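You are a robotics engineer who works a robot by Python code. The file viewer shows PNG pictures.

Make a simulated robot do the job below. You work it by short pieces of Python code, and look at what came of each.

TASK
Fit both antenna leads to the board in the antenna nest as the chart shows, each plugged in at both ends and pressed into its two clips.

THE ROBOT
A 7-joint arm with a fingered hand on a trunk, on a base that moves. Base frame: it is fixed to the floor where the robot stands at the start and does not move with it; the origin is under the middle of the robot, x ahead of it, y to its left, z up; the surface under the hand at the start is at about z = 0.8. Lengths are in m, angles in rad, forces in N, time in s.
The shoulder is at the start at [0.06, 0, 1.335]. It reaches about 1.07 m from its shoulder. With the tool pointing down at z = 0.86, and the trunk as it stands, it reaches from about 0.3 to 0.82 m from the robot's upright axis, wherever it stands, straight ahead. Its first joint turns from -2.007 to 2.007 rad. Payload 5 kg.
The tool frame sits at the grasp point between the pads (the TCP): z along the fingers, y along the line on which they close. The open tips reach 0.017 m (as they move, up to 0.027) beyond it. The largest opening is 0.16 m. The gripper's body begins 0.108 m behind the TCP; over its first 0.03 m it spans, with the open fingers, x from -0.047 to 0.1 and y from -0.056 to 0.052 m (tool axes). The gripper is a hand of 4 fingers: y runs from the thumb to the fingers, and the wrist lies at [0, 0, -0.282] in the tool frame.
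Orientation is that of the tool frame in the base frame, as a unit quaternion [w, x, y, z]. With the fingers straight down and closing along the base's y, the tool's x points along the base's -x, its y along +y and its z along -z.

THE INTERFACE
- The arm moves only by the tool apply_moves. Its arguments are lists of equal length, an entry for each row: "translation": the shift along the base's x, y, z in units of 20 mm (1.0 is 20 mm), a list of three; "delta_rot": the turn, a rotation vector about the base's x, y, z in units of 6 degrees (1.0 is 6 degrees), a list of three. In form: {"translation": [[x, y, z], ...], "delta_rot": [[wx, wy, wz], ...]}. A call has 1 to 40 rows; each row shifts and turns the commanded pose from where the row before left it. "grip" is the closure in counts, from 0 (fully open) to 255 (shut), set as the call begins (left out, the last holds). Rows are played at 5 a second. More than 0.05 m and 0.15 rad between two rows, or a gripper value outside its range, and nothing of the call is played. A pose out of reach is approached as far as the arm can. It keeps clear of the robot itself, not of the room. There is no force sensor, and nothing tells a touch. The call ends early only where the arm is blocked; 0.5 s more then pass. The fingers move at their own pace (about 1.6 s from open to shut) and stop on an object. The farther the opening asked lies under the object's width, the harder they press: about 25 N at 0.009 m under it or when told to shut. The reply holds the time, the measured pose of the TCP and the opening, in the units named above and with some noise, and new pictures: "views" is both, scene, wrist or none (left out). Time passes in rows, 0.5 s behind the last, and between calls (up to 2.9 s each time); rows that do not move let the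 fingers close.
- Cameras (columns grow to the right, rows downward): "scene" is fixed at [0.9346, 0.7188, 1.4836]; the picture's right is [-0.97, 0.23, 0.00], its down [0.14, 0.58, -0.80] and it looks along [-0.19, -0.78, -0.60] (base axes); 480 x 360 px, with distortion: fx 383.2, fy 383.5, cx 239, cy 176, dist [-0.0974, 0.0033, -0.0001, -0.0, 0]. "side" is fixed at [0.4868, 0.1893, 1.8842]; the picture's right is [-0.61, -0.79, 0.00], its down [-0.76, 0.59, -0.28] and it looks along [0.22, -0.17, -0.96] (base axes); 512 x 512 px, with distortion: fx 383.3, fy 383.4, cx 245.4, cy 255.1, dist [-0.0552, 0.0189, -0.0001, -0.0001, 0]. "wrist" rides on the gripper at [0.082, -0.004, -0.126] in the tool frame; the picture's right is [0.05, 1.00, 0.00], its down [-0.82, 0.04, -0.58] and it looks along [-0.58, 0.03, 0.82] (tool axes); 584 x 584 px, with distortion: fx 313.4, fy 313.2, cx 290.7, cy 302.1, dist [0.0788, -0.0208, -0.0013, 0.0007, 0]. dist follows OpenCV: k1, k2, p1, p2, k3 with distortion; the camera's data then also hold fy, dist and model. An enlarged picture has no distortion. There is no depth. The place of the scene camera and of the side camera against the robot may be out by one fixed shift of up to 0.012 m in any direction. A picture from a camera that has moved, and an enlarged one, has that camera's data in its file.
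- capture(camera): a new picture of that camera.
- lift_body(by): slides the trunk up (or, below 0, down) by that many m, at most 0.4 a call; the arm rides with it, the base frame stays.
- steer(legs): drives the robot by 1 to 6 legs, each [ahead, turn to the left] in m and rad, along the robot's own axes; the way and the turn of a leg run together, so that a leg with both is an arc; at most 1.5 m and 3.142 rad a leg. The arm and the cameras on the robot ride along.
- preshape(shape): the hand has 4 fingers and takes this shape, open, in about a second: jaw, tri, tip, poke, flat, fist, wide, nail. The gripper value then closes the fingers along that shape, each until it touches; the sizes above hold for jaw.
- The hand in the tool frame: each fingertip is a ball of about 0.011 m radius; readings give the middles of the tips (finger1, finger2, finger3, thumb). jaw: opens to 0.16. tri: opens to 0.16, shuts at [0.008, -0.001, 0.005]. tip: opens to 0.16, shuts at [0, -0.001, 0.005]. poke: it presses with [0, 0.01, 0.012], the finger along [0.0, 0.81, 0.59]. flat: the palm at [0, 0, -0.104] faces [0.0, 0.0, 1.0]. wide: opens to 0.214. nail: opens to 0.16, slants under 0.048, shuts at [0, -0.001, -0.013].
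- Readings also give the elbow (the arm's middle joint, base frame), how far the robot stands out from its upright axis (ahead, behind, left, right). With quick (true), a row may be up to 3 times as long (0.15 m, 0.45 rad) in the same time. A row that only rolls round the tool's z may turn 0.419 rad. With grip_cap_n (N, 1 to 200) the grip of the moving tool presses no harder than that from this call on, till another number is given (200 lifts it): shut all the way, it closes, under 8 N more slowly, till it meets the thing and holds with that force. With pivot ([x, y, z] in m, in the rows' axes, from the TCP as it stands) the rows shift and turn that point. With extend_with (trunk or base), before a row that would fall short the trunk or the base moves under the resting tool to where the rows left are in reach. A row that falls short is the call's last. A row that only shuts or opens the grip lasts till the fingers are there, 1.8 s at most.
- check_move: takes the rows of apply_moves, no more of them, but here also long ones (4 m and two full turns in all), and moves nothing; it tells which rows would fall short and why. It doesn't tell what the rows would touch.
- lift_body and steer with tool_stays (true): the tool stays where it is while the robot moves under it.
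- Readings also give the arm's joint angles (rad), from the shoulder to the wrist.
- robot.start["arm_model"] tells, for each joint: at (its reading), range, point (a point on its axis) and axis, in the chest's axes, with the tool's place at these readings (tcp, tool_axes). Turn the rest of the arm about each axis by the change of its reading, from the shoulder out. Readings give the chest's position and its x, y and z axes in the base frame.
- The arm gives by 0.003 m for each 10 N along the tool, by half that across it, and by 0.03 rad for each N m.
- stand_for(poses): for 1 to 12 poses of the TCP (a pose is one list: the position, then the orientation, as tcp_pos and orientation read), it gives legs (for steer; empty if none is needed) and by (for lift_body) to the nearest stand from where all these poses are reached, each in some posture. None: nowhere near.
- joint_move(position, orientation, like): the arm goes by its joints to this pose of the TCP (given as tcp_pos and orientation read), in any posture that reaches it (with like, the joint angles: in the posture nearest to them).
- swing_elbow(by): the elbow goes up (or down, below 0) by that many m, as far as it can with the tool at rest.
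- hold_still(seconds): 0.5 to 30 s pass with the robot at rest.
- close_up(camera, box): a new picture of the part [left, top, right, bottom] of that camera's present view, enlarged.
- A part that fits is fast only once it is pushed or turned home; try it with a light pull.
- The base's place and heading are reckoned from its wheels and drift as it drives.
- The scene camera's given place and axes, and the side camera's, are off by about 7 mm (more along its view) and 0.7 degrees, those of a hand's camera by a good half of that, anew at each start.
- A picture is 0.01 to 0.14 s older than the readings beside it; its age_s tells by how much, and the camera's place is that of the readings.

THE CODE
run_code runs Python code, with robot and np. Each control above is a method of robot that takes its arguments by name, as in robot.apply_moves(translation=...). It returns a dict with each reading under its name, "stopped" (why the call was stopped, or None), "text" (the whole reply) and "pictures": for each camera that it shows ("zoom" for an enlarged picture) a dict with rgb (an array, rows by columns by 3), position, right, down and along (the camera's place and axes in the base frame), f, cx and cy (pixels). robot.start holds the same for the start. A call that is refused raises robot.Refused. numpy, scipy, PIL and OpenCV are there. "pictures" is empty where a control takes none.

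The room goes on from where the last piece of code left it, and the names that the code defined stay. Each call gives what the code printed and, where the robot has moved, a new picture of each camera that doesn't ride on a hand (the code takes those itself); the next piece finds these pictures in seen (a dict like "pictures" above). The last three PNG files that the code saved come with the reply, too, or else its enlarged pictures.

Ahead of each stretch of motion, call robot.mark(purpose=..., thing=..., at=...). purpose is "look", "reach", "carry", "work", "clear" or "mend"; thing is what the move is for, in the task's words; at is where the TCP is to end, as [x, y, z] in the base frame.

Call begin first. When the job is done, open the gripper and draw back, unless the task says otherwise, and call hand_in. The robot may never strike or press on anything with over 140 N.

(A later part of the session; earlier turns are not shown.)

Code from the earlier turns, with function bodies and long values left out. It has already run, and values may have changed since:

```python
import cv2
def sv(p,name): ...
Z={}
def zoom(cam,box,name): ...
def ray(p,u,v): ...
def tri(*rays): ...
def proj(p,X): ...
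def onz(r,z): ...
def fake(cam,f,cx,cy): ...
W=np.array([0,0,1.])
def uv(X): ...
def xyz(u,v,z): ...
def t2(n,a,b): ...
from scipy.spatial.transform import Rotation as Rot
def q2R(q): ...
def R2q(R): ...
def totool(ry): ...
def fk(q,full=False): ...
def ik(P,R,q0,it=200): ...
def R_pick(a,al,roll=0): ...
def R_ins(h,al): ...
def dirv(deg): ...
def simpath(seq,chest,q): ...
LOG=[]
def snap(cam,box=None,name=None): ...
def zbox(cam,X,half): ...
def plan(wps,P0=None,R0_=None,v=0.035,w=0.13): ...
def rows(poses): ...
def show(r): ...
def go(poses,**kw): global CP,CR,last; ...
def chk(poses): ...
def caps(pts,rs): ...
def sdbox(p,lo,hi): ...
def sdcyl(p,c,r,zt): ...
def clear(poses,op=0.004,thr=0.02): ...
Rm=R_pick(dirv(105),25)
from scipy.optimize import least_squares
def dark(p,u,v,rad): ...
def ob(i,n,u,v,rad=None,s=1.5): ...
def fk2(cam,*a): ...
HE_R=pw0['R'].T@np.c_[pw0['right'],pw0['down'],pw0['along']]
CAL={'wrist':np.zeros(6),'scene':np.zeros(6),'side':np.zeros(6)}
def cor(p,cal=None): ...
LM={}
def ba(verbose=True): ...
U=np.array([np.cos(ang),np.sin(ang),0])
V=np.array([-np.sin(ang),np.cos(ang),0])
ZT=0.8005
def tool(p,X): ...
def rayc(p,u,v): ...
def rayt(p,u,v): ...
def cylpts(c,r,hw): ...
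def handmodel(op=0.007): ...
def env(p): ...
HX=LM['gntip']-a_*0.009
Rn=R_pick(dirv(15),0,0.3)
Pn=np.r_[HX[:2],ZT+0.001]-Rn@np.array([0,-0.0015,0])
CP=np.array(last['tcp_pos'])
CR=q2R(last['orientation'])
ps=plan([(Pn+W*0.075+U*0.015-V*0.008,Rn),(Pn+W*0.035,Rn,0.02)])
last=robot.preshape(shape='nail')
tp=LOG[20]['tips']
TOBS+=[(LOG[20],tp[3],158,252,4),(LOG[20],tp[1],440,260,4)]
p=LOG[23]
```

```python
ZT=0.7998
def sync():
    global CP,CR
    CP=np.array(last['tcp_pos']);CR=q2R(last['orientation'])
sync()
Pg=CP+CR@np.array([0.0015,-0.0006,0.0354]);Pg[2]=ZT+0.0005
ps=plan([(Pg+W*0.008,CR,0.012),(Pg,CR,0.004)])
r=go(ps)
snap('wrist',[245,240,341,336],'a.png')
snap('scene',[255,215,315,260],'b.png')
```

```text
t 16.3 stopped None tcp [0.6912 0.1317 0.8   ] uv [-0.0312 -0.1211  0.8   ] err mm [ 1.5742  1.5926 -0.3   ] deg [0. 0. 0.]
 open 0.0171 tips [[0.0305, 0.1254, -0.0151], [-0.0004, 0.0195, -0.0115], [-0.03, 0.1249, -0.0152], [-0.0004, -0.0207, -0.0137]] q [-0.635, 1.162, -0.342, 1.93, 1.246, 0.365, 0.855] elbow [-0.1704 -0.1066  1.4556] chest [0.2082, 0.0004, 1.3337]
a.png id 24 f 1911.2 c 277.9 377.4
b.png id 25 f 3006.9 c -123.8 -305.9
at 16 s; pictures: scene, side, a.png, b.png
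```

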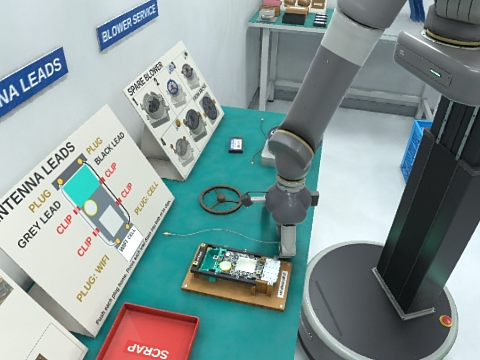

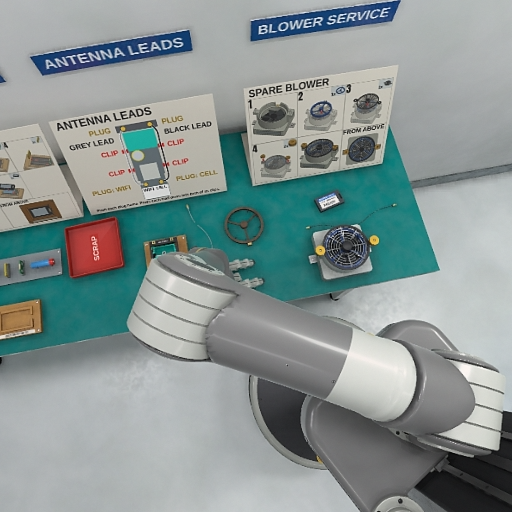

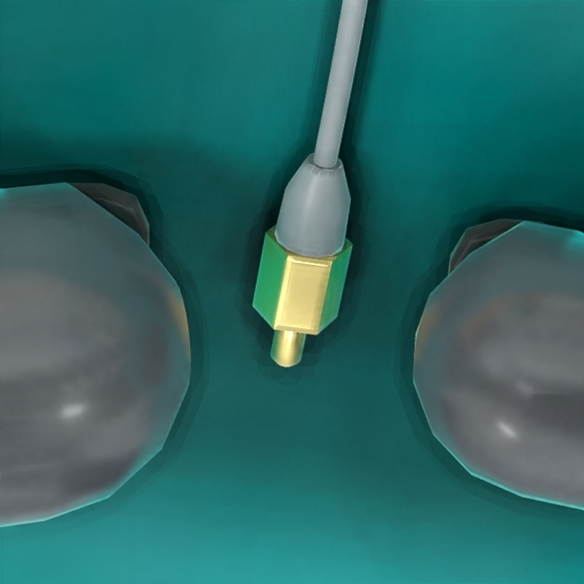

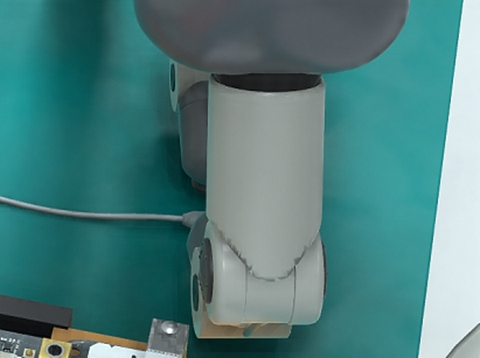

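```python
def hexpose(p,pts):
    o=[rayt(p,*a) for a in pts]
    return o
p=LOG[24]
c4=[(288,256),(333,262),(275,328),(319,334)]
X=np.array([onz(rayc(p,*a),ZT+0.0061) for a in c4]);print([tool(p,x) for x in X],tool(p,X.mean(0)),uv(X.mean(0)))
X0=np.array([onz(rayc(LOG[23],*a),ZT+0.0061) for a in[(274,270),(312,275),(264,336),(301,342)]]);print(uv(X0.mean(0)))
print(tri(rayc(p,*np.mean(c4,0)),rayc(LOG[23],287.75,305.75)))
for k in range(3):
    q=robot.capture(camera='wrist')['pictures']['wrist'];print(q['position'],q['along'])
```

```text
[array([ 0.0014, -0.0002, -0.0059]), array([ 0.001 ,  0.0033, -0.0059]), array([-0.0053, -0.0009, -0.0059]), array([-0.0057,  0.0026, -0.0059])] [-0.0021  0.0012 -0.0059] [-0.033  -0.1228  0.8059]
[-0.0319 -0.1222  0.8059]
(array([0.6937, 0.1304, 0.8134]), [7.793251324918672e-05, 7.793251324918912e-05])
[0.7698 0.1199 0.9251] [-0.5703  0.0863 -0.8169]
[0.7698 0.1199 0.9251] [-0.5703  0.0863 -0.8169]
[0.7698 0.1199 0.9251] [-0.5703  0.0863 -0.8169]
at 16 s; pictures: none, as the robot has not moved
```

```python
def fitball(p,pts,rad):
    rs=[rayt(p,*a) for a in pts];o=rs[0][0]
    def f(c): return [np.linalg.norm(np.cross(np.array([0,c[0],c[1]])-o,d))-c[2] for _,d in rs]
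    m=np.mean([d for _,d in rs],0);g=o+m*(-o[0])/m[0]
    s=least_squares(f,[g[1]+rad,g[2],abs(rad)]);return s.x,np.abs(s.fun).max()
print(fitball(p,[(72,184),(148,245),(180,285),(190,340),(187,385),(162,450),(110,497),(45,520)],-0.012))
print(fitball(p,[(522,221),(452,270),(428,297),(416,335),(414,380),(434,435),(468,472),(520,496)],0.010))
for a in[(148,243),(148,215),(135,193),(110,184),(448,268),(452,245),(465,229),(495,219)]:
    o,d=rayt(p,*a);print(a,[o+d*(z-o[2])/d[2] for z in(-0.003,-0.001)])
```

```text
(array([-0.0196, -0.0182,  0.0125]), np.float64(0.00035760032325583314))
(array([ 0.0196, -0.0164,  0.0104]), np.float64(0.0002914464364545035))
(148, 243) [array([ 0.0003, -0.0112, -0.003 ]), array([-0.001 , -0.0113, -0.001 ])]
(148, 215) [array([ 0.0028, -0.0112, -0.003 ]), array([ 0.0016, -0.0113, -0.001 ])]
(135, 193) [array([ 0.0047, -0.0122, -0.003 ]), array([ 0.0036, -0.0123, -0.001 ])]
(110, 184) [array([ 0.0054, -0.0141, -0.003 ]), array([ 0.0043, -0.0143, -0.001 ])]
(448, 268) [array([-0.0008,  0.0126, -0.003 ]), array([-0.0021,  0.0129, -0.001 ])]
(452, 245) [array([ 0.0013,  0.0127, -0.003 ]), array([ 0.0001,  0.013 , -0.001 ])]
(465, 229) [array([ 0.0028,  0.0136, -0.003 ]), array([ 0.0016,  0.0139, -0.001 ])]
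(495, 219) [array([ 0.0039,  0.0158, -0.003 ]), array([ 0.0027,  0.0161, -0.001 ])]
at 16 s; pictures: none, as the robot has not moved
```

```python
sync()
r=go(plan([(CP-W*0.003,CR,0.002)]))
snap('wrist',[245,240,341,336],'a.png')
def shift(p,q,box):
    a=p['rgb'][box[1]:box[3],box[0]:box[2]].astype(np.float32).mean(2);b=q['rgb'].astype(np.float32).mean(2)
    m=cv2.matchTemplate(b,a,cv2.TM_CCOEFF_NORMED);_,mx,_,l=cv2.minMaxLoc(m)
    def sub(v):
        return 0.5*(v[0]-v[2])/(v[0]-2*v[1]+v[2]) if len(v)==3 else 0
    x,y=l
    dx=sub(m[y,x-1:x+2]) if x>0 else 0;dy=sub(m[y-1:y+2,x]) if y>0 else 0
    return round(x+dx-box[0],1),round(y+dy-box[1],1),round(mx,2)
for b in([40,170,200,300],[405,205,560,320],[245,200,360,375]): print(shift(LOG[24],LOG[-1],b))
```

```text
t 16.8 stopped None tcp [0.6912 0.1317 0.799 ] uv [-0.0312 -0.1211  0.799 ] err mm [0. 0. 2.] deg [0. 0. 0.]
 open 0.0171 tips [[0.0305, 0.1254, -0.0151], [-0.0004, 0.0195, -0.0115], [-0.03, 0.1249, -0.0152], [-0.0004, -0.0207, -0.0137]] q [-0.632, 1.166, -0.339, 1.927, 1.25, 0.361, 0.852] elbow [-0.1677 -0.1069  1.451 ] chest [0.208, 0.0004, 1.3337]
a.png id 26 f 1911.2 c 277.9 377.4
(np.float32(-0.1), np.float32(0.2), 0.98)
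(np.float32(0.0), np.float32(0.1), 0.99)
(np.float32(2.7), np.float32(16.4), 0.99)
at 17 s; pictures: scene, side, a.png
```

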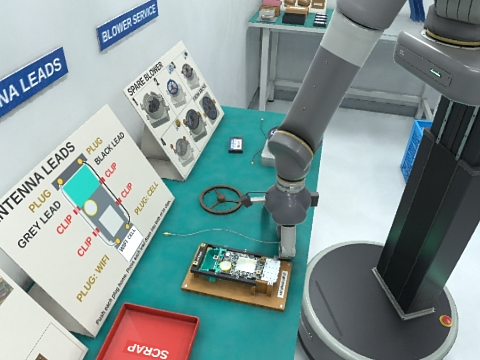

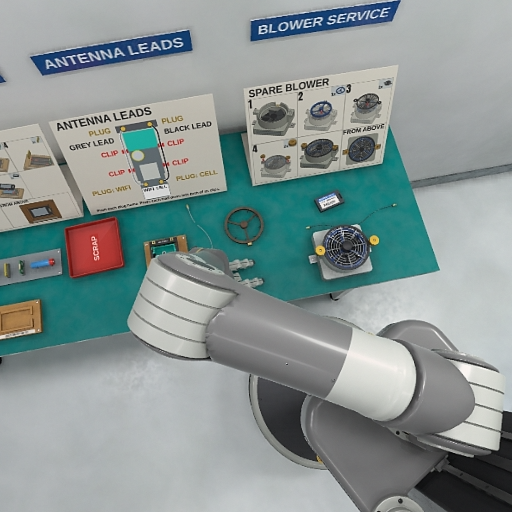

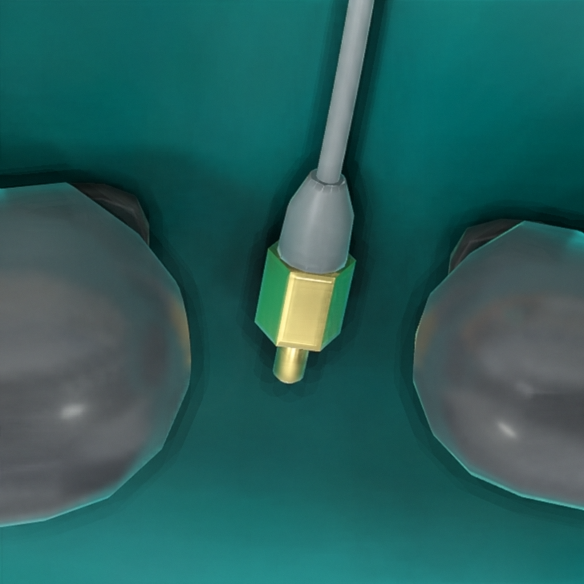

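```python
for i in(0,1,4,7,19,20,23,24,26):
    p=LOG[i];print(i,p['P'],p['position'],(p['R'].T@(p['position']-p['P'])*1000).round(2),np.degrees(Rot.from_matrix(p['R'].T@np.c_[p['right'],p['down'],p['along']]@HE_R.T).as_rotvec()).round(2))
print(last['text'])
ch=np.array(last['chest position']);print(fk(last['joint angles'])[0]+ch)
```

```text
0 [ 0.609  -0.3244  1.091 ] [ 0.526  -0.3282  1.2163] [  82.73   -4.13 -125.47] [-0.12  0.05  0.12]
1 [ 0.609  -0.3244  1.091 ] [ 0.526  -0.3282  1.2163] [  82.73   -4.13 -125.47] [-0.12  0.05  0.12]
4 [0.8243 0.0324 0.9976] [0.8245 0.0559 1.1456] [  82.94   -5.   -124.71] [0. 0. 0.]
7 [0.8243 0.0324 0.9976] [0.8245 0.0559 1.1456] [  82.94   -5.   -124.71] [0. 0. 0.]
19 [0.688  0.1302 0.8383] [0.7695 0.1191 0.9631] [  82.38   -5.29 -124.61] [ 0.05 -0.13  0.16]
20 [0.688  0.1302 0.8383] [0.7695 0.1191 0.9631] [  82.38   -5.29 -124.61] [ 0.05 -0.13  0.16]
23 [0.688  0.1302 0.8383] [0.7695 0.1191 0.9631] [  82.38   -5.29 -124.61] [ 0.05 -0.13  0.16]
24 [0.6912 0.1317 0.8   ] [0.7698 0.1199 0.9251] [  79.69   -3.98 -124.9 ] [ 0.1  -0.14  0.02]
26 [0.6912 0.1317 0.799 ] [0.7703 0.1212 0.9244] [  79.91   -5.36 -125.21] [ 0.2  -0.18  0.1 ]
time: 16.8
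tcp_pos: [0.6912, 0.1317, 0.799]
orientation: [0.005, 0.994, -0.107, 0.001]
opening: 0.0171
shape: nail
fingertips: [[0.0305, 0.1254, -0.0151], [-0.0004, 0.0195, -0.0115], [-0.03, 0.1249, -0.0152], [-0.0004, -0.0207, -0.0137]]
joint angles: [-0.632, 1.166, -0.339, 1.927, 1.25, 0.361, 0.852]
elbow: [0.5761, 0.2065, 1.451]
joints allow a turn about the tool's z of: [2.269, -6.109]
trunk travel left (down, up): [-0.944, 0.046]
robot x, y, heading: [0.2077, 0.0026, -0.002]
stands out: [0.589, 0.302, 0.345, 0.345]
chest position: [0.208, 0.0004, 1.3337]
chest axes: [[1.0, -0.0041, -0.0001], [0.0041, 1.0, -0.0001], [0.0001, 0.0001, 1.0]]
[0.6904 0.1336 0.7995]
at 17 s; pictures: none, as the robot has not moved
```

```python
# rebuild the chain of commanded poses
RB=Rm;RC=Rn@LOG[4]['R'].T@Rm
POS={}
def regpose(k,Pc,Rc,p):
    Rcam=np.c_[p['right'],p['down'],p['along']]@HE_R.T
    Rest=Rot.from_rotvec(0.25*Rot.from_matrix(p['R']@Rc.T).as_rotvec()+0.25*Rot.from_matrix(Rot.from_matrix(Rcam).as_matrix()@Rc.T).as_rotvec()).as_matrix()@Rc
    Pcam=p['position']-Rest@HE0
    POS[k]=dict(Pc=np.array(Pc),Rc=Rc,P=0.6*np.array(Pc)+0.2*p['P']+0.2*Pcam,R=Rest,d=np.zeros(6))
    print('pose',k,'reading-chain',((p['P']-Pc)*1000).round(1),'cam-chain',((Pcam-Pc)*1000).round(1),np.degrees(Rot.from_matrix(p['R']@Rc.T).as_rotvec()).round(2))
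HE0=np.array([0.082,-0.0043,-0.1255])
off=np.array([0,-0.0004,-0.0006])
for k,ids,Pc,Rc in[(0,range(0,4),LOG[0]['P'],LOG[0]['R']),(1,range(4,19),np.array([0.8235,0.0342,1.0]),RB),(2,range(19,24),np.array([0.6892,0.1311,0.8389]),RC),(3,range(24,26),np.array([0.6908,0.1311,0.8009]),RC),(4,[26],np.array([0.6908,0.1311,0.7979]),RC)]:
    regpose(k,Pc+off,Rc,LOG[ids[0]])
    for i in ids: LOG[i]['k']=k
CP=POS[4]['Pc'].copy();CR=RC.copy();KCUR=4
def pose(p,POSd=None):
    s=POS[p['k']];d=s['d'] if POSd is None or p['k'] not in POSd else POSd[p['k']]
    return s['P']+d[:3],Rot.from_rotvec(d[3:]).as_matrix()@s['R']
def cor(p,cal=None,POSd=None):
    c=(cal or CAL)[p['cam']];q=dict(p)
    if p['cam']=='wrist':
        P,R=pose(p,POSd);Rc=R@HE_R;pos=P+R@HE0
    else: Rc=np.c_[p['right'],p['down'],p['along']];pos=p['position']
    q['position']=pos+Rc@c[:3];Rn_=Rc@Rot.from_rotvec(c[3:]).as_matrix()
    q['right'],q['down'],q['along']=Rn_.T;return q
def tool(p,X):
    P,R=pose(p);return R.T@(X-P)
def rayt(p,u,v):
    o,d=rayc(p,u,v);return tool(p,o),pose(p)[1].T@d
def snap(cam,box=None,name=None,quiet=False):
    global KCUR
    if POS[KCUR].get('t')!=last['time']:
        KCUR=max(POS)+1;p=robot.capture(camera='wrist')['pictures']['wrist'];p['P']=np.array(last['tcp_pos']);p['R']=q2R(last['orientation'])
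        regpose(KCUR,CP.copy(),CR.copy(),p);POS[KCUR]['t']=last['time']
    r=robot.capture(camera=cam) if box is None else robot.close_up(camera=cam,box=[int(round(b)) for b in box])
    p=r['pictures'][cam if box is None else 'zoom']
    p['cam']=cam;p['P']=np.array(last['tcp_pos']);p['R']=q2R(last['orientation']);p['tips']=np.array(last['fingertips']);p['k']=KCUR
    if name: sv(p,name);Z[name]=p
    LOG.append(p);p['id']=len(LOG)-1
    if not quiet: print(name,cam,'id',p['id'],'f',p['f'],'c',p['cx'],p['cy'])
    return p
POS[4]['t']=last['time']
r=go(plan([(CP-W*0.0015,CR,0.002)]))
snap('wrist',[245,240,341,336],'a.png')
for b in([40,170,200,300],[405,205,560,320],[245,200,360,375]): print(shift(LOG[26],LOG[-1],b))
```

```text
pose 0 reading-chain [0.  0.4 0.6] cam-chain [-0.8  0.6  0.6] [0. 0. 0.]
pose 1 reading-chain [ 0.8 -1.4 -1.8] cam-chain [ 0.6  0.1 -2.2] [-0.19  0.17  0.01]
pose 2 reading-chain [-1.2 -0.5  0. ] cam-chain [-0.6  0.4 -0.9] [-0.12  0.07 -0.23]
pose 3 reading-chain [ 0.4  1.  -0.3] cam-chain [-1.9  1.2 -0.9] [-0.12  0.07 -0.23]
pose 4 reading-chain [0.4 1.  1.7] cam-chain [-1.4  2.6  1.4] [-0.12  0.07 -0.23]
t 17.4 stopped None tcp [0.6918 0.1309 0.7975] uv [-0.0303 -0.1215  0.7975] err mm [1.  0.2 1.7] deg [-0.12  0.07 -0.23]
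 open 0.017 tips [[0.0305, 0.1254, -0.0151], [-0.0004, 0.0195, -0.0115], [-0.03, 0.1249, -0.0152], [-0.0004, -0.0207, -0.0137]] q [-0.628, 1.168, -0.337, 1.927, 1.253, 0.36, 0.848] elbow [-0.1684 -0.11    1.4476] chest [0.2078, 0.0003, 1.3338]
pose 5 reading-chain [1.  0.2 1.7] cam-chain [-1.2  1.7  2. ] [-0.12  0.07 -0.23]
a.png wrist id 27 f 1911.2 c 277.9 377.4
(np.float32(1.2), np.float32(1.0), 0.99)
(np.float32(0.0), np.float32(0.1), 1.0)
(np.float32(-5.6), np.float32(5.3), 1.0)
at 17 s; pictures: scene, side, a.png
```

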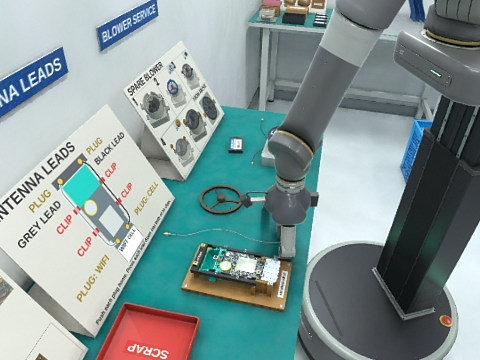

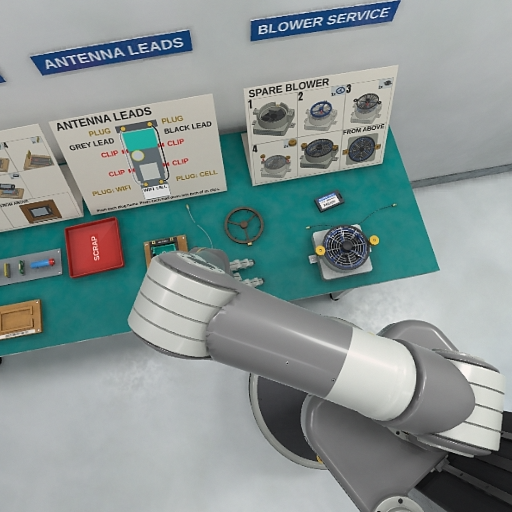

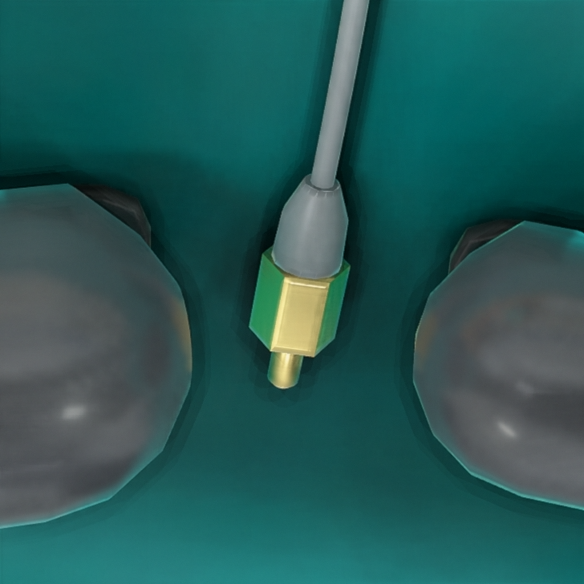

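```python
r=go([(CP.copy(),CR.copy())],grip=255,grip_cap_n=5)
snap('wrist',[245,240,341,336],'a.png')
snap('wrist',[150,180,440,400],'b.png')
```

```text
t 18.3 stopped None tcp [0.6919 0.1306 0.7976] uv [-0.0301 -0.1217  0.7976] err mm [ 1.1 -0.1  1.8] deg [-0.12  0.07 -0.23]
 open 0.0008 tips [[0.0305, 0.1254, -0.0151], [0.0001, 0.0086, -0.0115], [-0.03, 0.1249, -0.0152], [0.0002, -0.0142, -0.0142]] q [-0.627, 1.166, -0.337, 1.927, 1.255, 0.358, 0.846] elbow [-0.1678 -0.1091  1.4537] chest [0.2078, 0.0004, 1.3337]
pose 6 reading-chain [ 1.1 -0.1  1.8] cam-chain [-1.1  1.2  2.2] [-0.12  0.07 -0.23]
a.png wrist id 28 f 1911.2 c 277.9 377.4
b.png wrist id 29 f 641.1 c 283.8 315.7
at 18 s; pictures: scene, side, a.png, b.png
```

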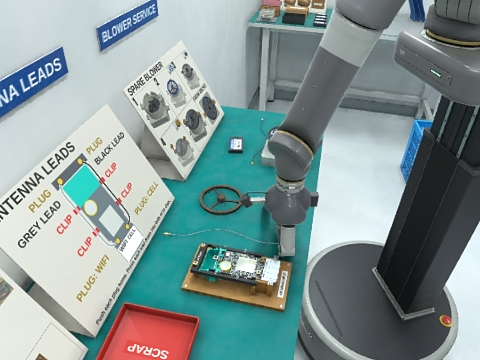

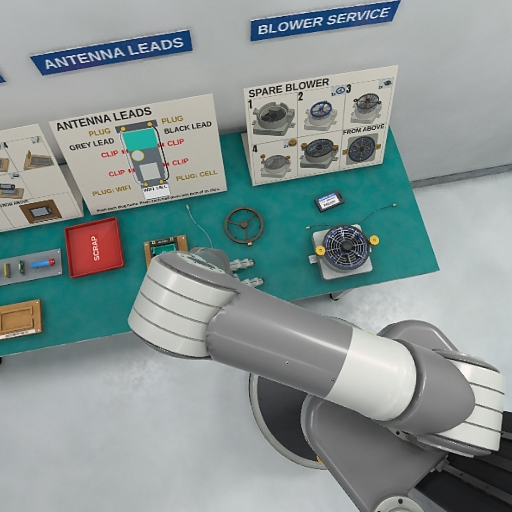

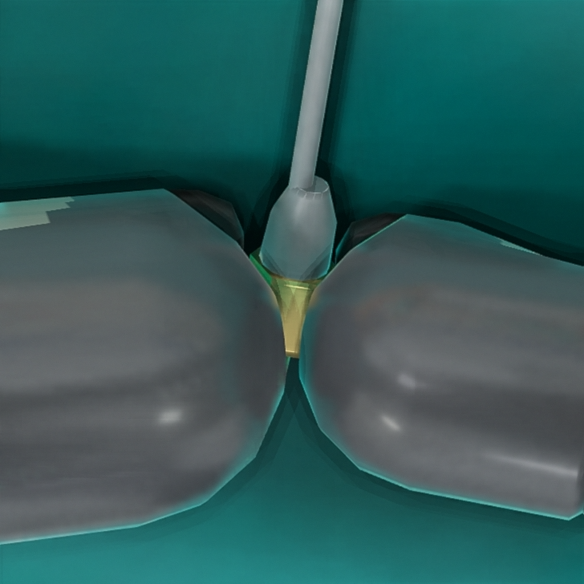

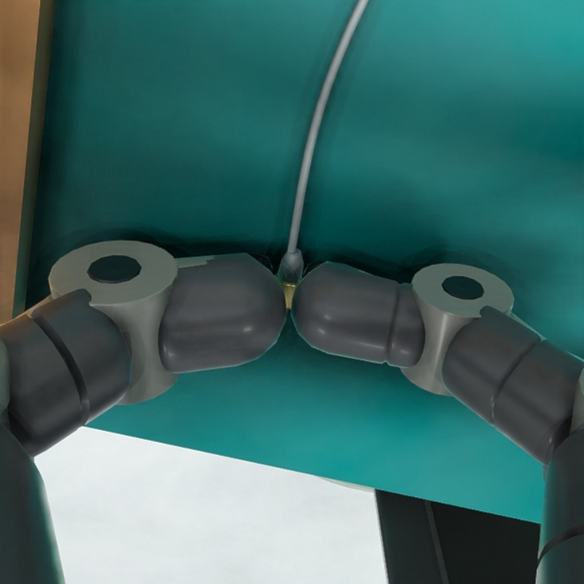

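```python
robot.mark(purpose='carry',thing='grey lead',at=[float(x) for x in xyz(-0.075,0,0.86)])
P1=CP+W*0.04
r=go(plan([(P1,CR,0.008),(P1+W*0.05+U*0.02,CR,0.02)]))
snap('wrist',[245,240,341,336],'a.png')
snap('wrist',None,'b.png')
snap('scene',[150,165,310,285],'c.png')
```

```text
t 20.3 stopped None tcp [0.7076 0.1203 0.8875] uv [-0.0114 -0.1238  0.8875] err mm [-1.0043 -1.2892  1.7   ] deg [-0.13 -0.04 -0.23]
 open 0.0 tips [[0.0301, 0.1, 0.0023], [-0.0003, 0.0073, -0.0122], [-0.03, 0.1001, 0.0009], [0.0002, -0.0122, -0.0144]] q [-0.728, 0.997, -0.503, 2.011, 1.011, 0.524, 0.981] elbow [-0.2077 -0.1194  1.5175] chest [0.2077, 0.0002, 1.3337]
pose 7 reading-chain [-1.  -1.3  1.7] cam-chain [-2.7 -0.   0.7] [-0.13 -0.04 -0.23]
a.png wrist id 30 f 1911.2 c 277.9 377.4
b.png wrist id 31 f 313.4 c 290.7 302.1
c.png scene id 32 f 1130.6 c 266.9 32.6
at 20 s; pictures: scene, side, a.png, b.png, c.png
```

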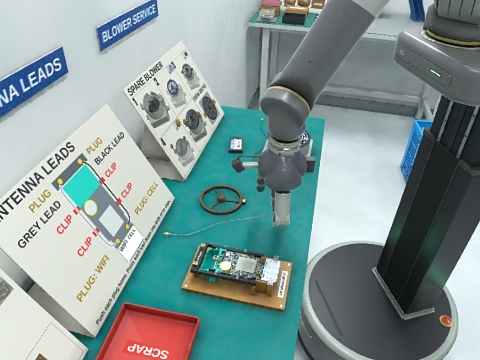

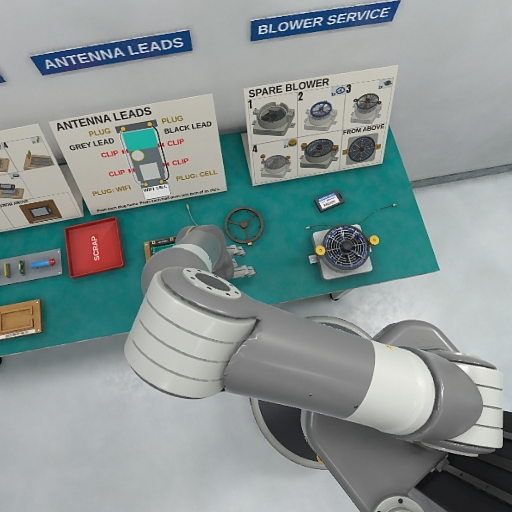

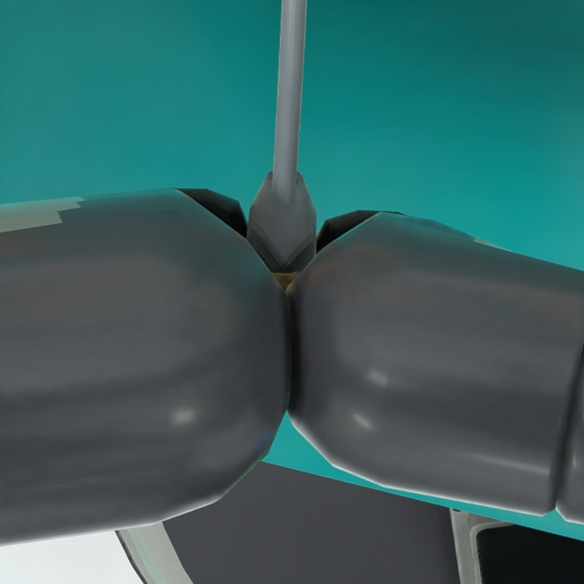

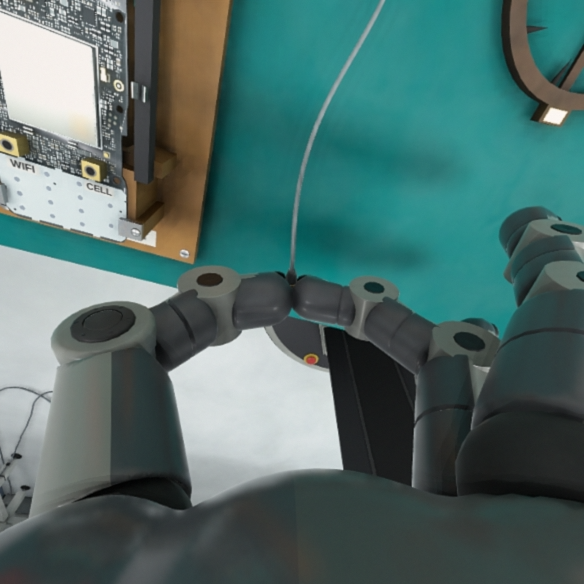

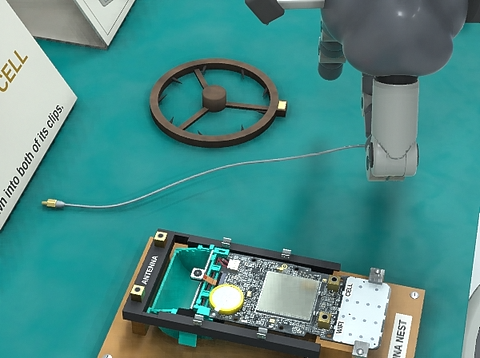

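```python
from scipy.interpolate import splprep,splev
def spl(pts,n=200):
    pts=np.array(pts,float);t,_=splprep(pts.T,s=0,k=min(3,len(pts)-1));return np.array(splev(np.linspace(0,1,n),t)).T
def greyness(p):
    a=p['rgb'].astype(float);return a[...,0]
def snapline(p,pts,n=40,w=6,fun=greyness):
    from scipy.ndimage import map_coordinates as mc
    c=spl(pts,n);t=np.gradient(c,axis=0);t/=np.linalg.norm(t,axis=1)[:,None];nn=np.c_[-t[:,1],t[:,0]];g=fun(p);s=np.linspace(-w,w,4*w+1);out=[]
    for a,b in zip(c,nn):
        v=mc(g,[a[1]+s*b[1],a[0]+s*b[0]],order=1,mode='nearest');v=np.clip(v-(v.min()+v.max())/2,0,None);out.append(a+b*(v@s)/max(v.sum(),1e-6))
    return np.array(out)
def stereo(p,c1,q,c2):
    P,Q=cor(p),cor(q);r2=[ray(Q,*a) for a in spl(c2,400)];D=np.array([d for _,d in r2]);o2=r2[0][0];out=[]
    for a in c1:
        o,d=ray(P,*a);n=np.cross(d,o2-o);n/=np.linalg.norm(n);e=D@n;ix=np.where(e[:-1]*e[1:]<=0)[0]
        out.append([tri((o,d),r2[i])[0] for i in ix])
    return out
c1=snapline(LOG[32],[(362,146),(330,151),(290,159),(250,162),(215,169),(180,181),(150,194),(115,205),(90,207),(66,205)],30)
c2=snapline(LOG[31],[(292,265),(296,210),(305,160),(321,115),(341,78),(360,48),(382,3)],30)
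for x in stereo(LOG[32],c1,LOG[31],c2): print([uv(y) for y in x])
print(uv(onz(rayc(LOG[32],42,204),ZT+0.003)),uv(onz(rayc(LOG[32],65,205),ZT+0.003)))
snap('scene',[150,215,210,250],'a.png')
snap('side',[170,195,215,240],'b.png')
snap('scene',[250,195,310,240],'c.png')
```

```text
[]
[array([ 0.0074, -0.1165,  0.8908])]
[array([ 0.015 , -0.1145,  0.8891])]
[array([ 0.0225, -0.1129,  0.8864])]
[array([ 0.03  , -0.1116,  0.8834])]
[array([ 0.0378, -0.111 ,  0.8802])]
[array([ 0.0457, -0.1111,  0.8764])]
[array([ 0.054, -0.112,  0.872])]
[array([ 0.0624, -0.1137,  0.867 ])]
[array([ 0.0712, -0.1164,  0.8612])]
[array([ 0.0804, -0.1196,  0.8553])]
[array([ 0.0897, -0.1227,  0.8492])]
[]
[]
[]
[]
[]
[]
[]
[]
[]
[]
[]
[]
[]
[]
[]
[]
[]
[]
[ 0.2519 -0.0801  0.8028] [ 0.2334 -0.0837  0.8028]
a.png scene id 33 f 3026.2 c 709.3 -269.9
b.png side id 34 f 4341.5 c 856.9 682.9
c.png scene id 35 f 3024.6 c -85.4 -149.7
at 20 s; pictures: a.png, b.png, c.png
```

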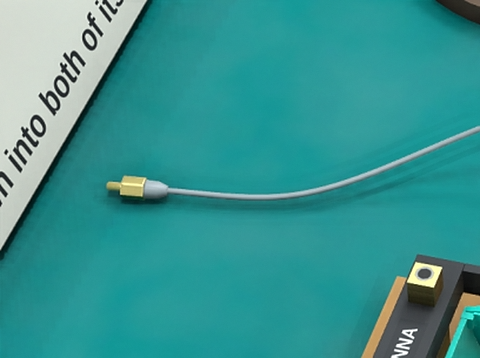

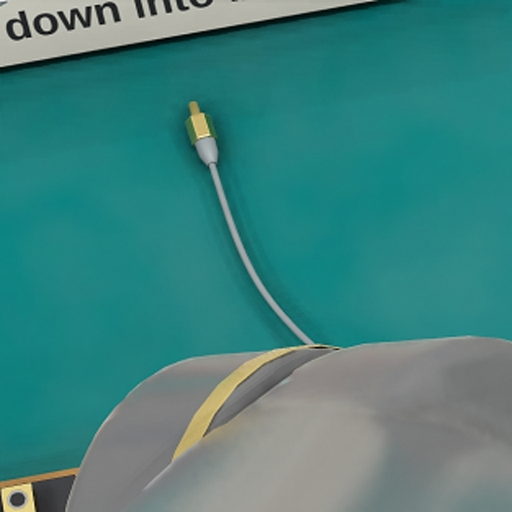

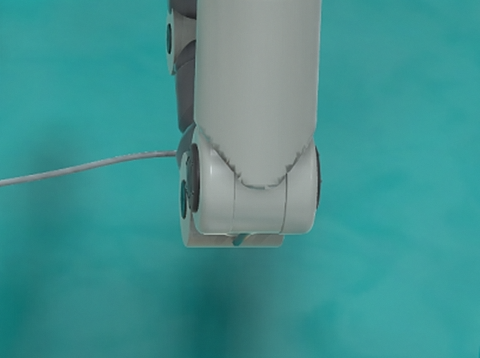

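```python
Rl=R_pick(dirv(0),0,0)
ps=plan([(xyz(0.07,-0.105,0.99),R_pick(dirv(10),0),0.025),(xyz(0.135,-0.06,1.045),R_pick(dirv(5),0),0.02),(xyz(0.13,0.012,1.055),Rl,0.015)])
clear(ps);chk(ps)
r=go(ps)
snap('wrist',None,'a.png')
snap('scene',[120,100,320,290],'b.png')
snap('side',[110,170,250,310],'c.png')
```

```text
clear {}
every row is in reach
fingertips at the last pose, as now bent (base frame): [[0.877, 0.074, 1.054], [0.892, 0.17, 1.068], [0.823, 0.102, 1.055], [0.901, 0.189, 1.07]]
t 23.9 stopped None tcp [0.8969 0.179  1.0566] uv [0.1304 0.0147 1.0566] err mm [1.5778 2.258  1.6   ] deg [ 0.    0.   -0.19]
 open 0.0 tips [[0.0301, 0.1, 0.0023], [-0.0003, 0.0073, -0.0122], [-0.03, 0.1001, 0.0009], [0.0002, -0.0122, -0.0144]] q [-0.777, 1.061, -0.843, 1.377, 0.48, 1.267, 1.485] elbow [-0.2083 -0.1082  1.5038] chest [0.2085, 0.001, 1.335]
pose 8 reading-chain [1.6 2.3 1.6] cam-chain [-1.3  2.   0.9] [ 0.    0.   -0.19]
a.png wrist id 36 f 313.4 c 290.7 302.1
b.png scene id 37 f 711.4 c 276.3 142.8
c.png side id 38 f 1389.4 c 495.3 311.3
at 24 s; pictures: scene, side, a.png, b.png, c.png
```

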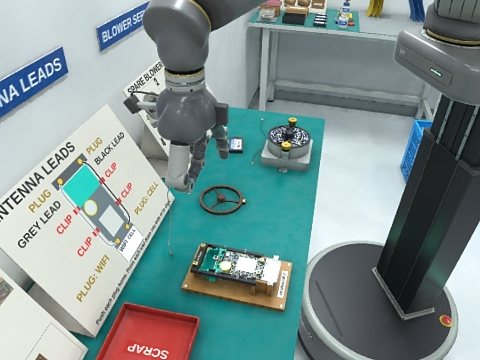

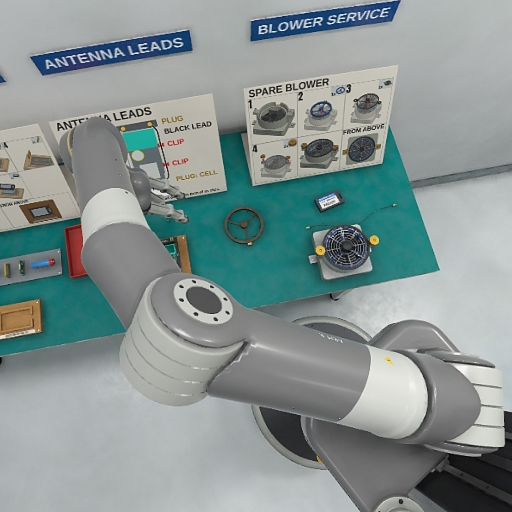

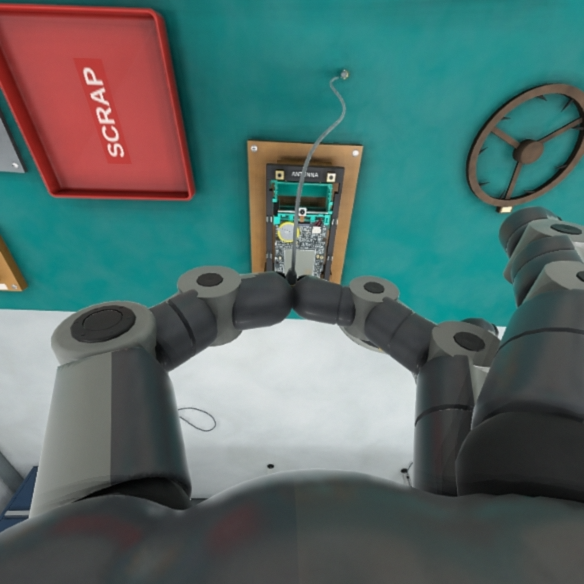

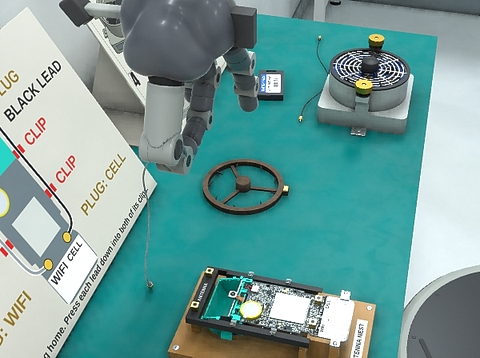

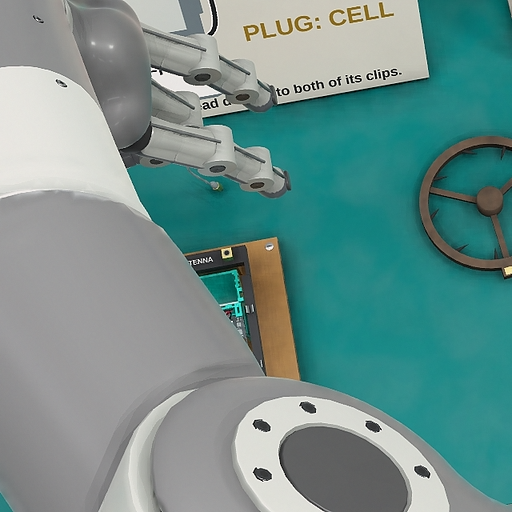

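```python
ps=plan([(xyz(0.05,0.02,0.99),Rl,0.02),(xyz(-0.025,0.012,0.905),Rl,0.02),(xyz(-0.065,0.004,0.875),Rl,0.012)])
clear(ps);chk(ps)
r=go(ps)
snap('wrist',None,'a.png')
snap('scene',[160,215,310,310],'b.png')
snap('scene',[165,230,235,285],'c.png')
```

```text
clear {}
every row is in reach
fingertips at the last pose, as now bent (base frame): [[0.699, 0.156, 0.874], [0.714, 0.252, 0.888], [0.646, 0.184, 0.875], [0.724, 0.27, 0.89]]
t 28.2 stopped None tcp [0.7165 0.2594 0.8751] uv [-0.0668  0.0041  0.8751] err mm [-1.5857  0.9499  0.1   ] deg [ 0.11 -0.03 -0.08]
 open 0.0 tips [[0.0301, 0.1, 0.0023], [-0.0003, 0.0073, -0.0122], [-0.03, 0.1001, 0.0009], [0.0002, -0.0122, -0.0144]] q [-1.045, 1.147, -0.635, 1.796, 0.969, 0.735, 1.527] elbow [-0.3038 -0.0654  1.4648] chest [0.2085, 0.0011, 1.3347]
pose 9 reading-chain [-1.6  0.9  0.1] cam-chain [-1.8  2.  -0.1] [ 0.11 -0.03 -0.08]
a.png wrist id 39 f 313.4 c 290.7 302.1
b.png scene id 40 f 1206.2 c 252.9 -96.5
c.png scene id 41 f 2446.7 c 491.9 -345.4
at 29 s; pictures: scene, side, a.png, b.png, c.png
```

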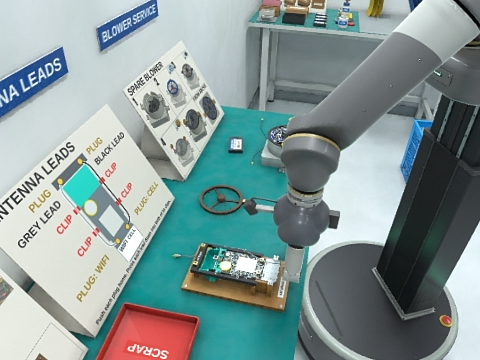

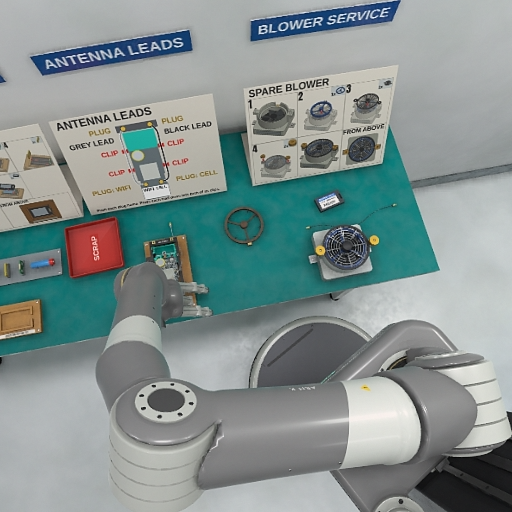

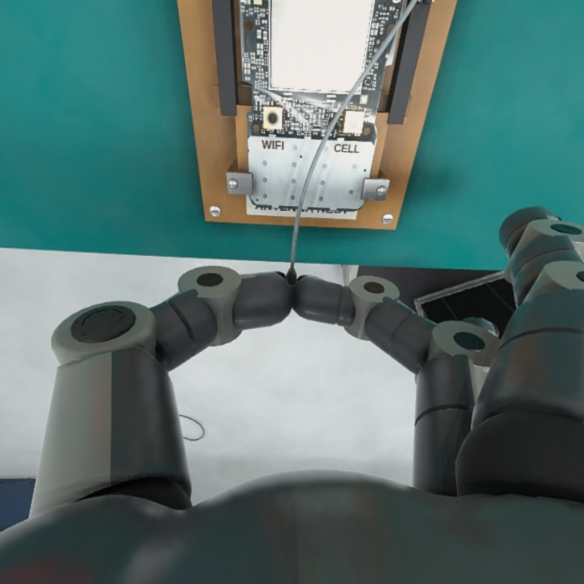

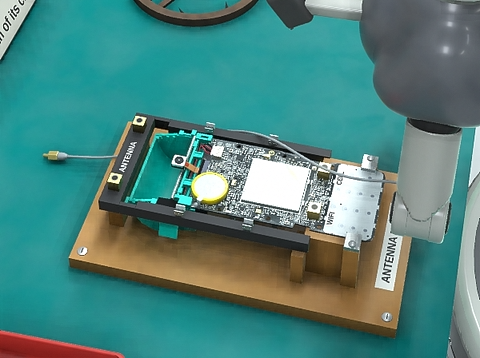

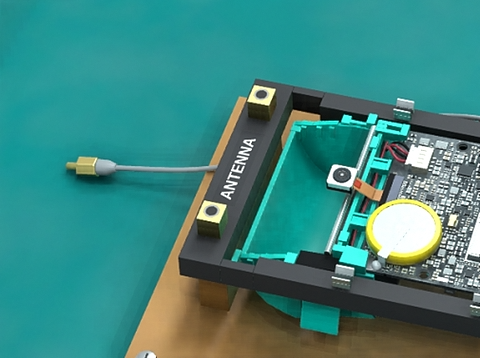

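```python
snap('side',[135,210,220,295],'a.png')
snap('wrist',[270,0,470,200],'b.png')
snap('scene',[205,235,285,295],'c.png')
print(uv(onz(rayc(LOG[41],67,165),ZT+0.003)),uv(onz(rayc(LOG[41],116,168),ZT+0.003)))
```

```text
a.png side id 42 f 2294.1 c 664.1 271.5
b.png wrist id 43 f 941.3 c 61.7 860.9
c.png scene id 44 f 2246.4 c 204.3 -346.4
[ 0.204  -0.0215  0.8028] [ 0.1867 -0.0245  0.8028]
at 29 s; pictures: a.png, b.png, c.png
```

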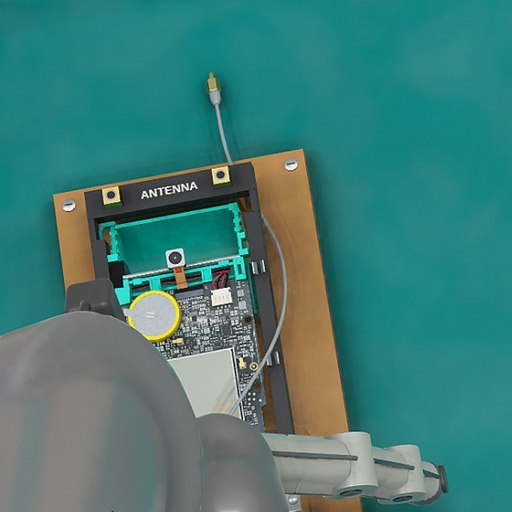

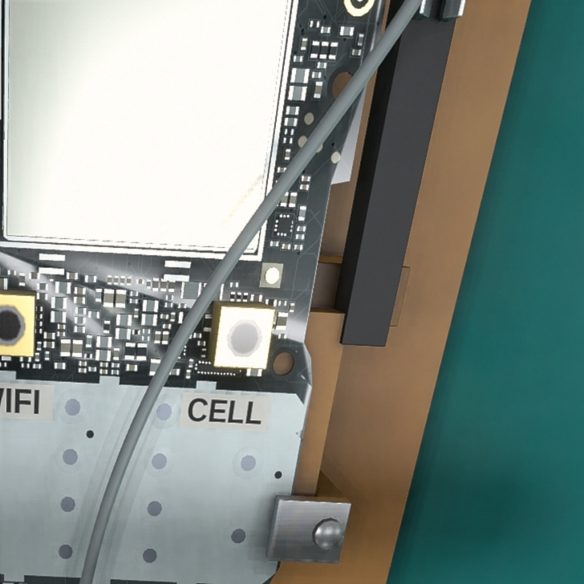

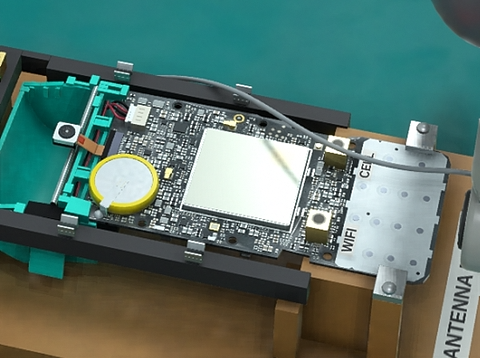

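```python
robot.mark(purpose='mend',thing='grey lead',at=[float(x) for x in xyz(0.125,0.005,1.085)])
ps=plan([(xyz(0.03,-0.015,0.985),Rl,0.03),(xyz(0.12,-0.005,1.055),Rl,0.025),(xyz(0.125,0.005,1.085),Rl,0.01)])
r=go(ps)
snap('wrist',[230,0,430,200],'a.png')
snap('scene',[130,160,230,290],'b.png')
snap('scene',[150,230,210,275],'c.png')
```

```text
t 31.9 stopped None tcp [0.8875 0.1733 1.0859] uv [0.1246 0.0054 1.0859] err mm [-0.1824  0.5118  0.9   ] deg [ 0.11 -0.03 -0.08]
 open 0.0 tips [[0.0301, 0.1, 0.0023], [-0.0003, 0.0073, -0.0122], [-0.03, 0.1001, 0.0009], [0.0002, -0.0122, -0.0144]] q [-0.794, 0.991, -0.85, 1.419, 0.433, 1.281, 1.484] elbow [-0.2182 -0.1163  1.525 ] chest [0.2086, 0.001, 1.3347]
pose 10 reading-chain [-0.2  0.5  0.9] cam-chain [-2.1  1.4 -0.2] [ 0.11 -0.03 -0.08]
a.png wrist id 45 f 933.0 c 178.6 853.3
b.png scene id 46 f 1040.3 c 402.7 43.6
c.png scene id 47 f 2983.6 c 703.7 -421.1
at 32 s; pictures: scene, side, a.png, b.png, c.png
```

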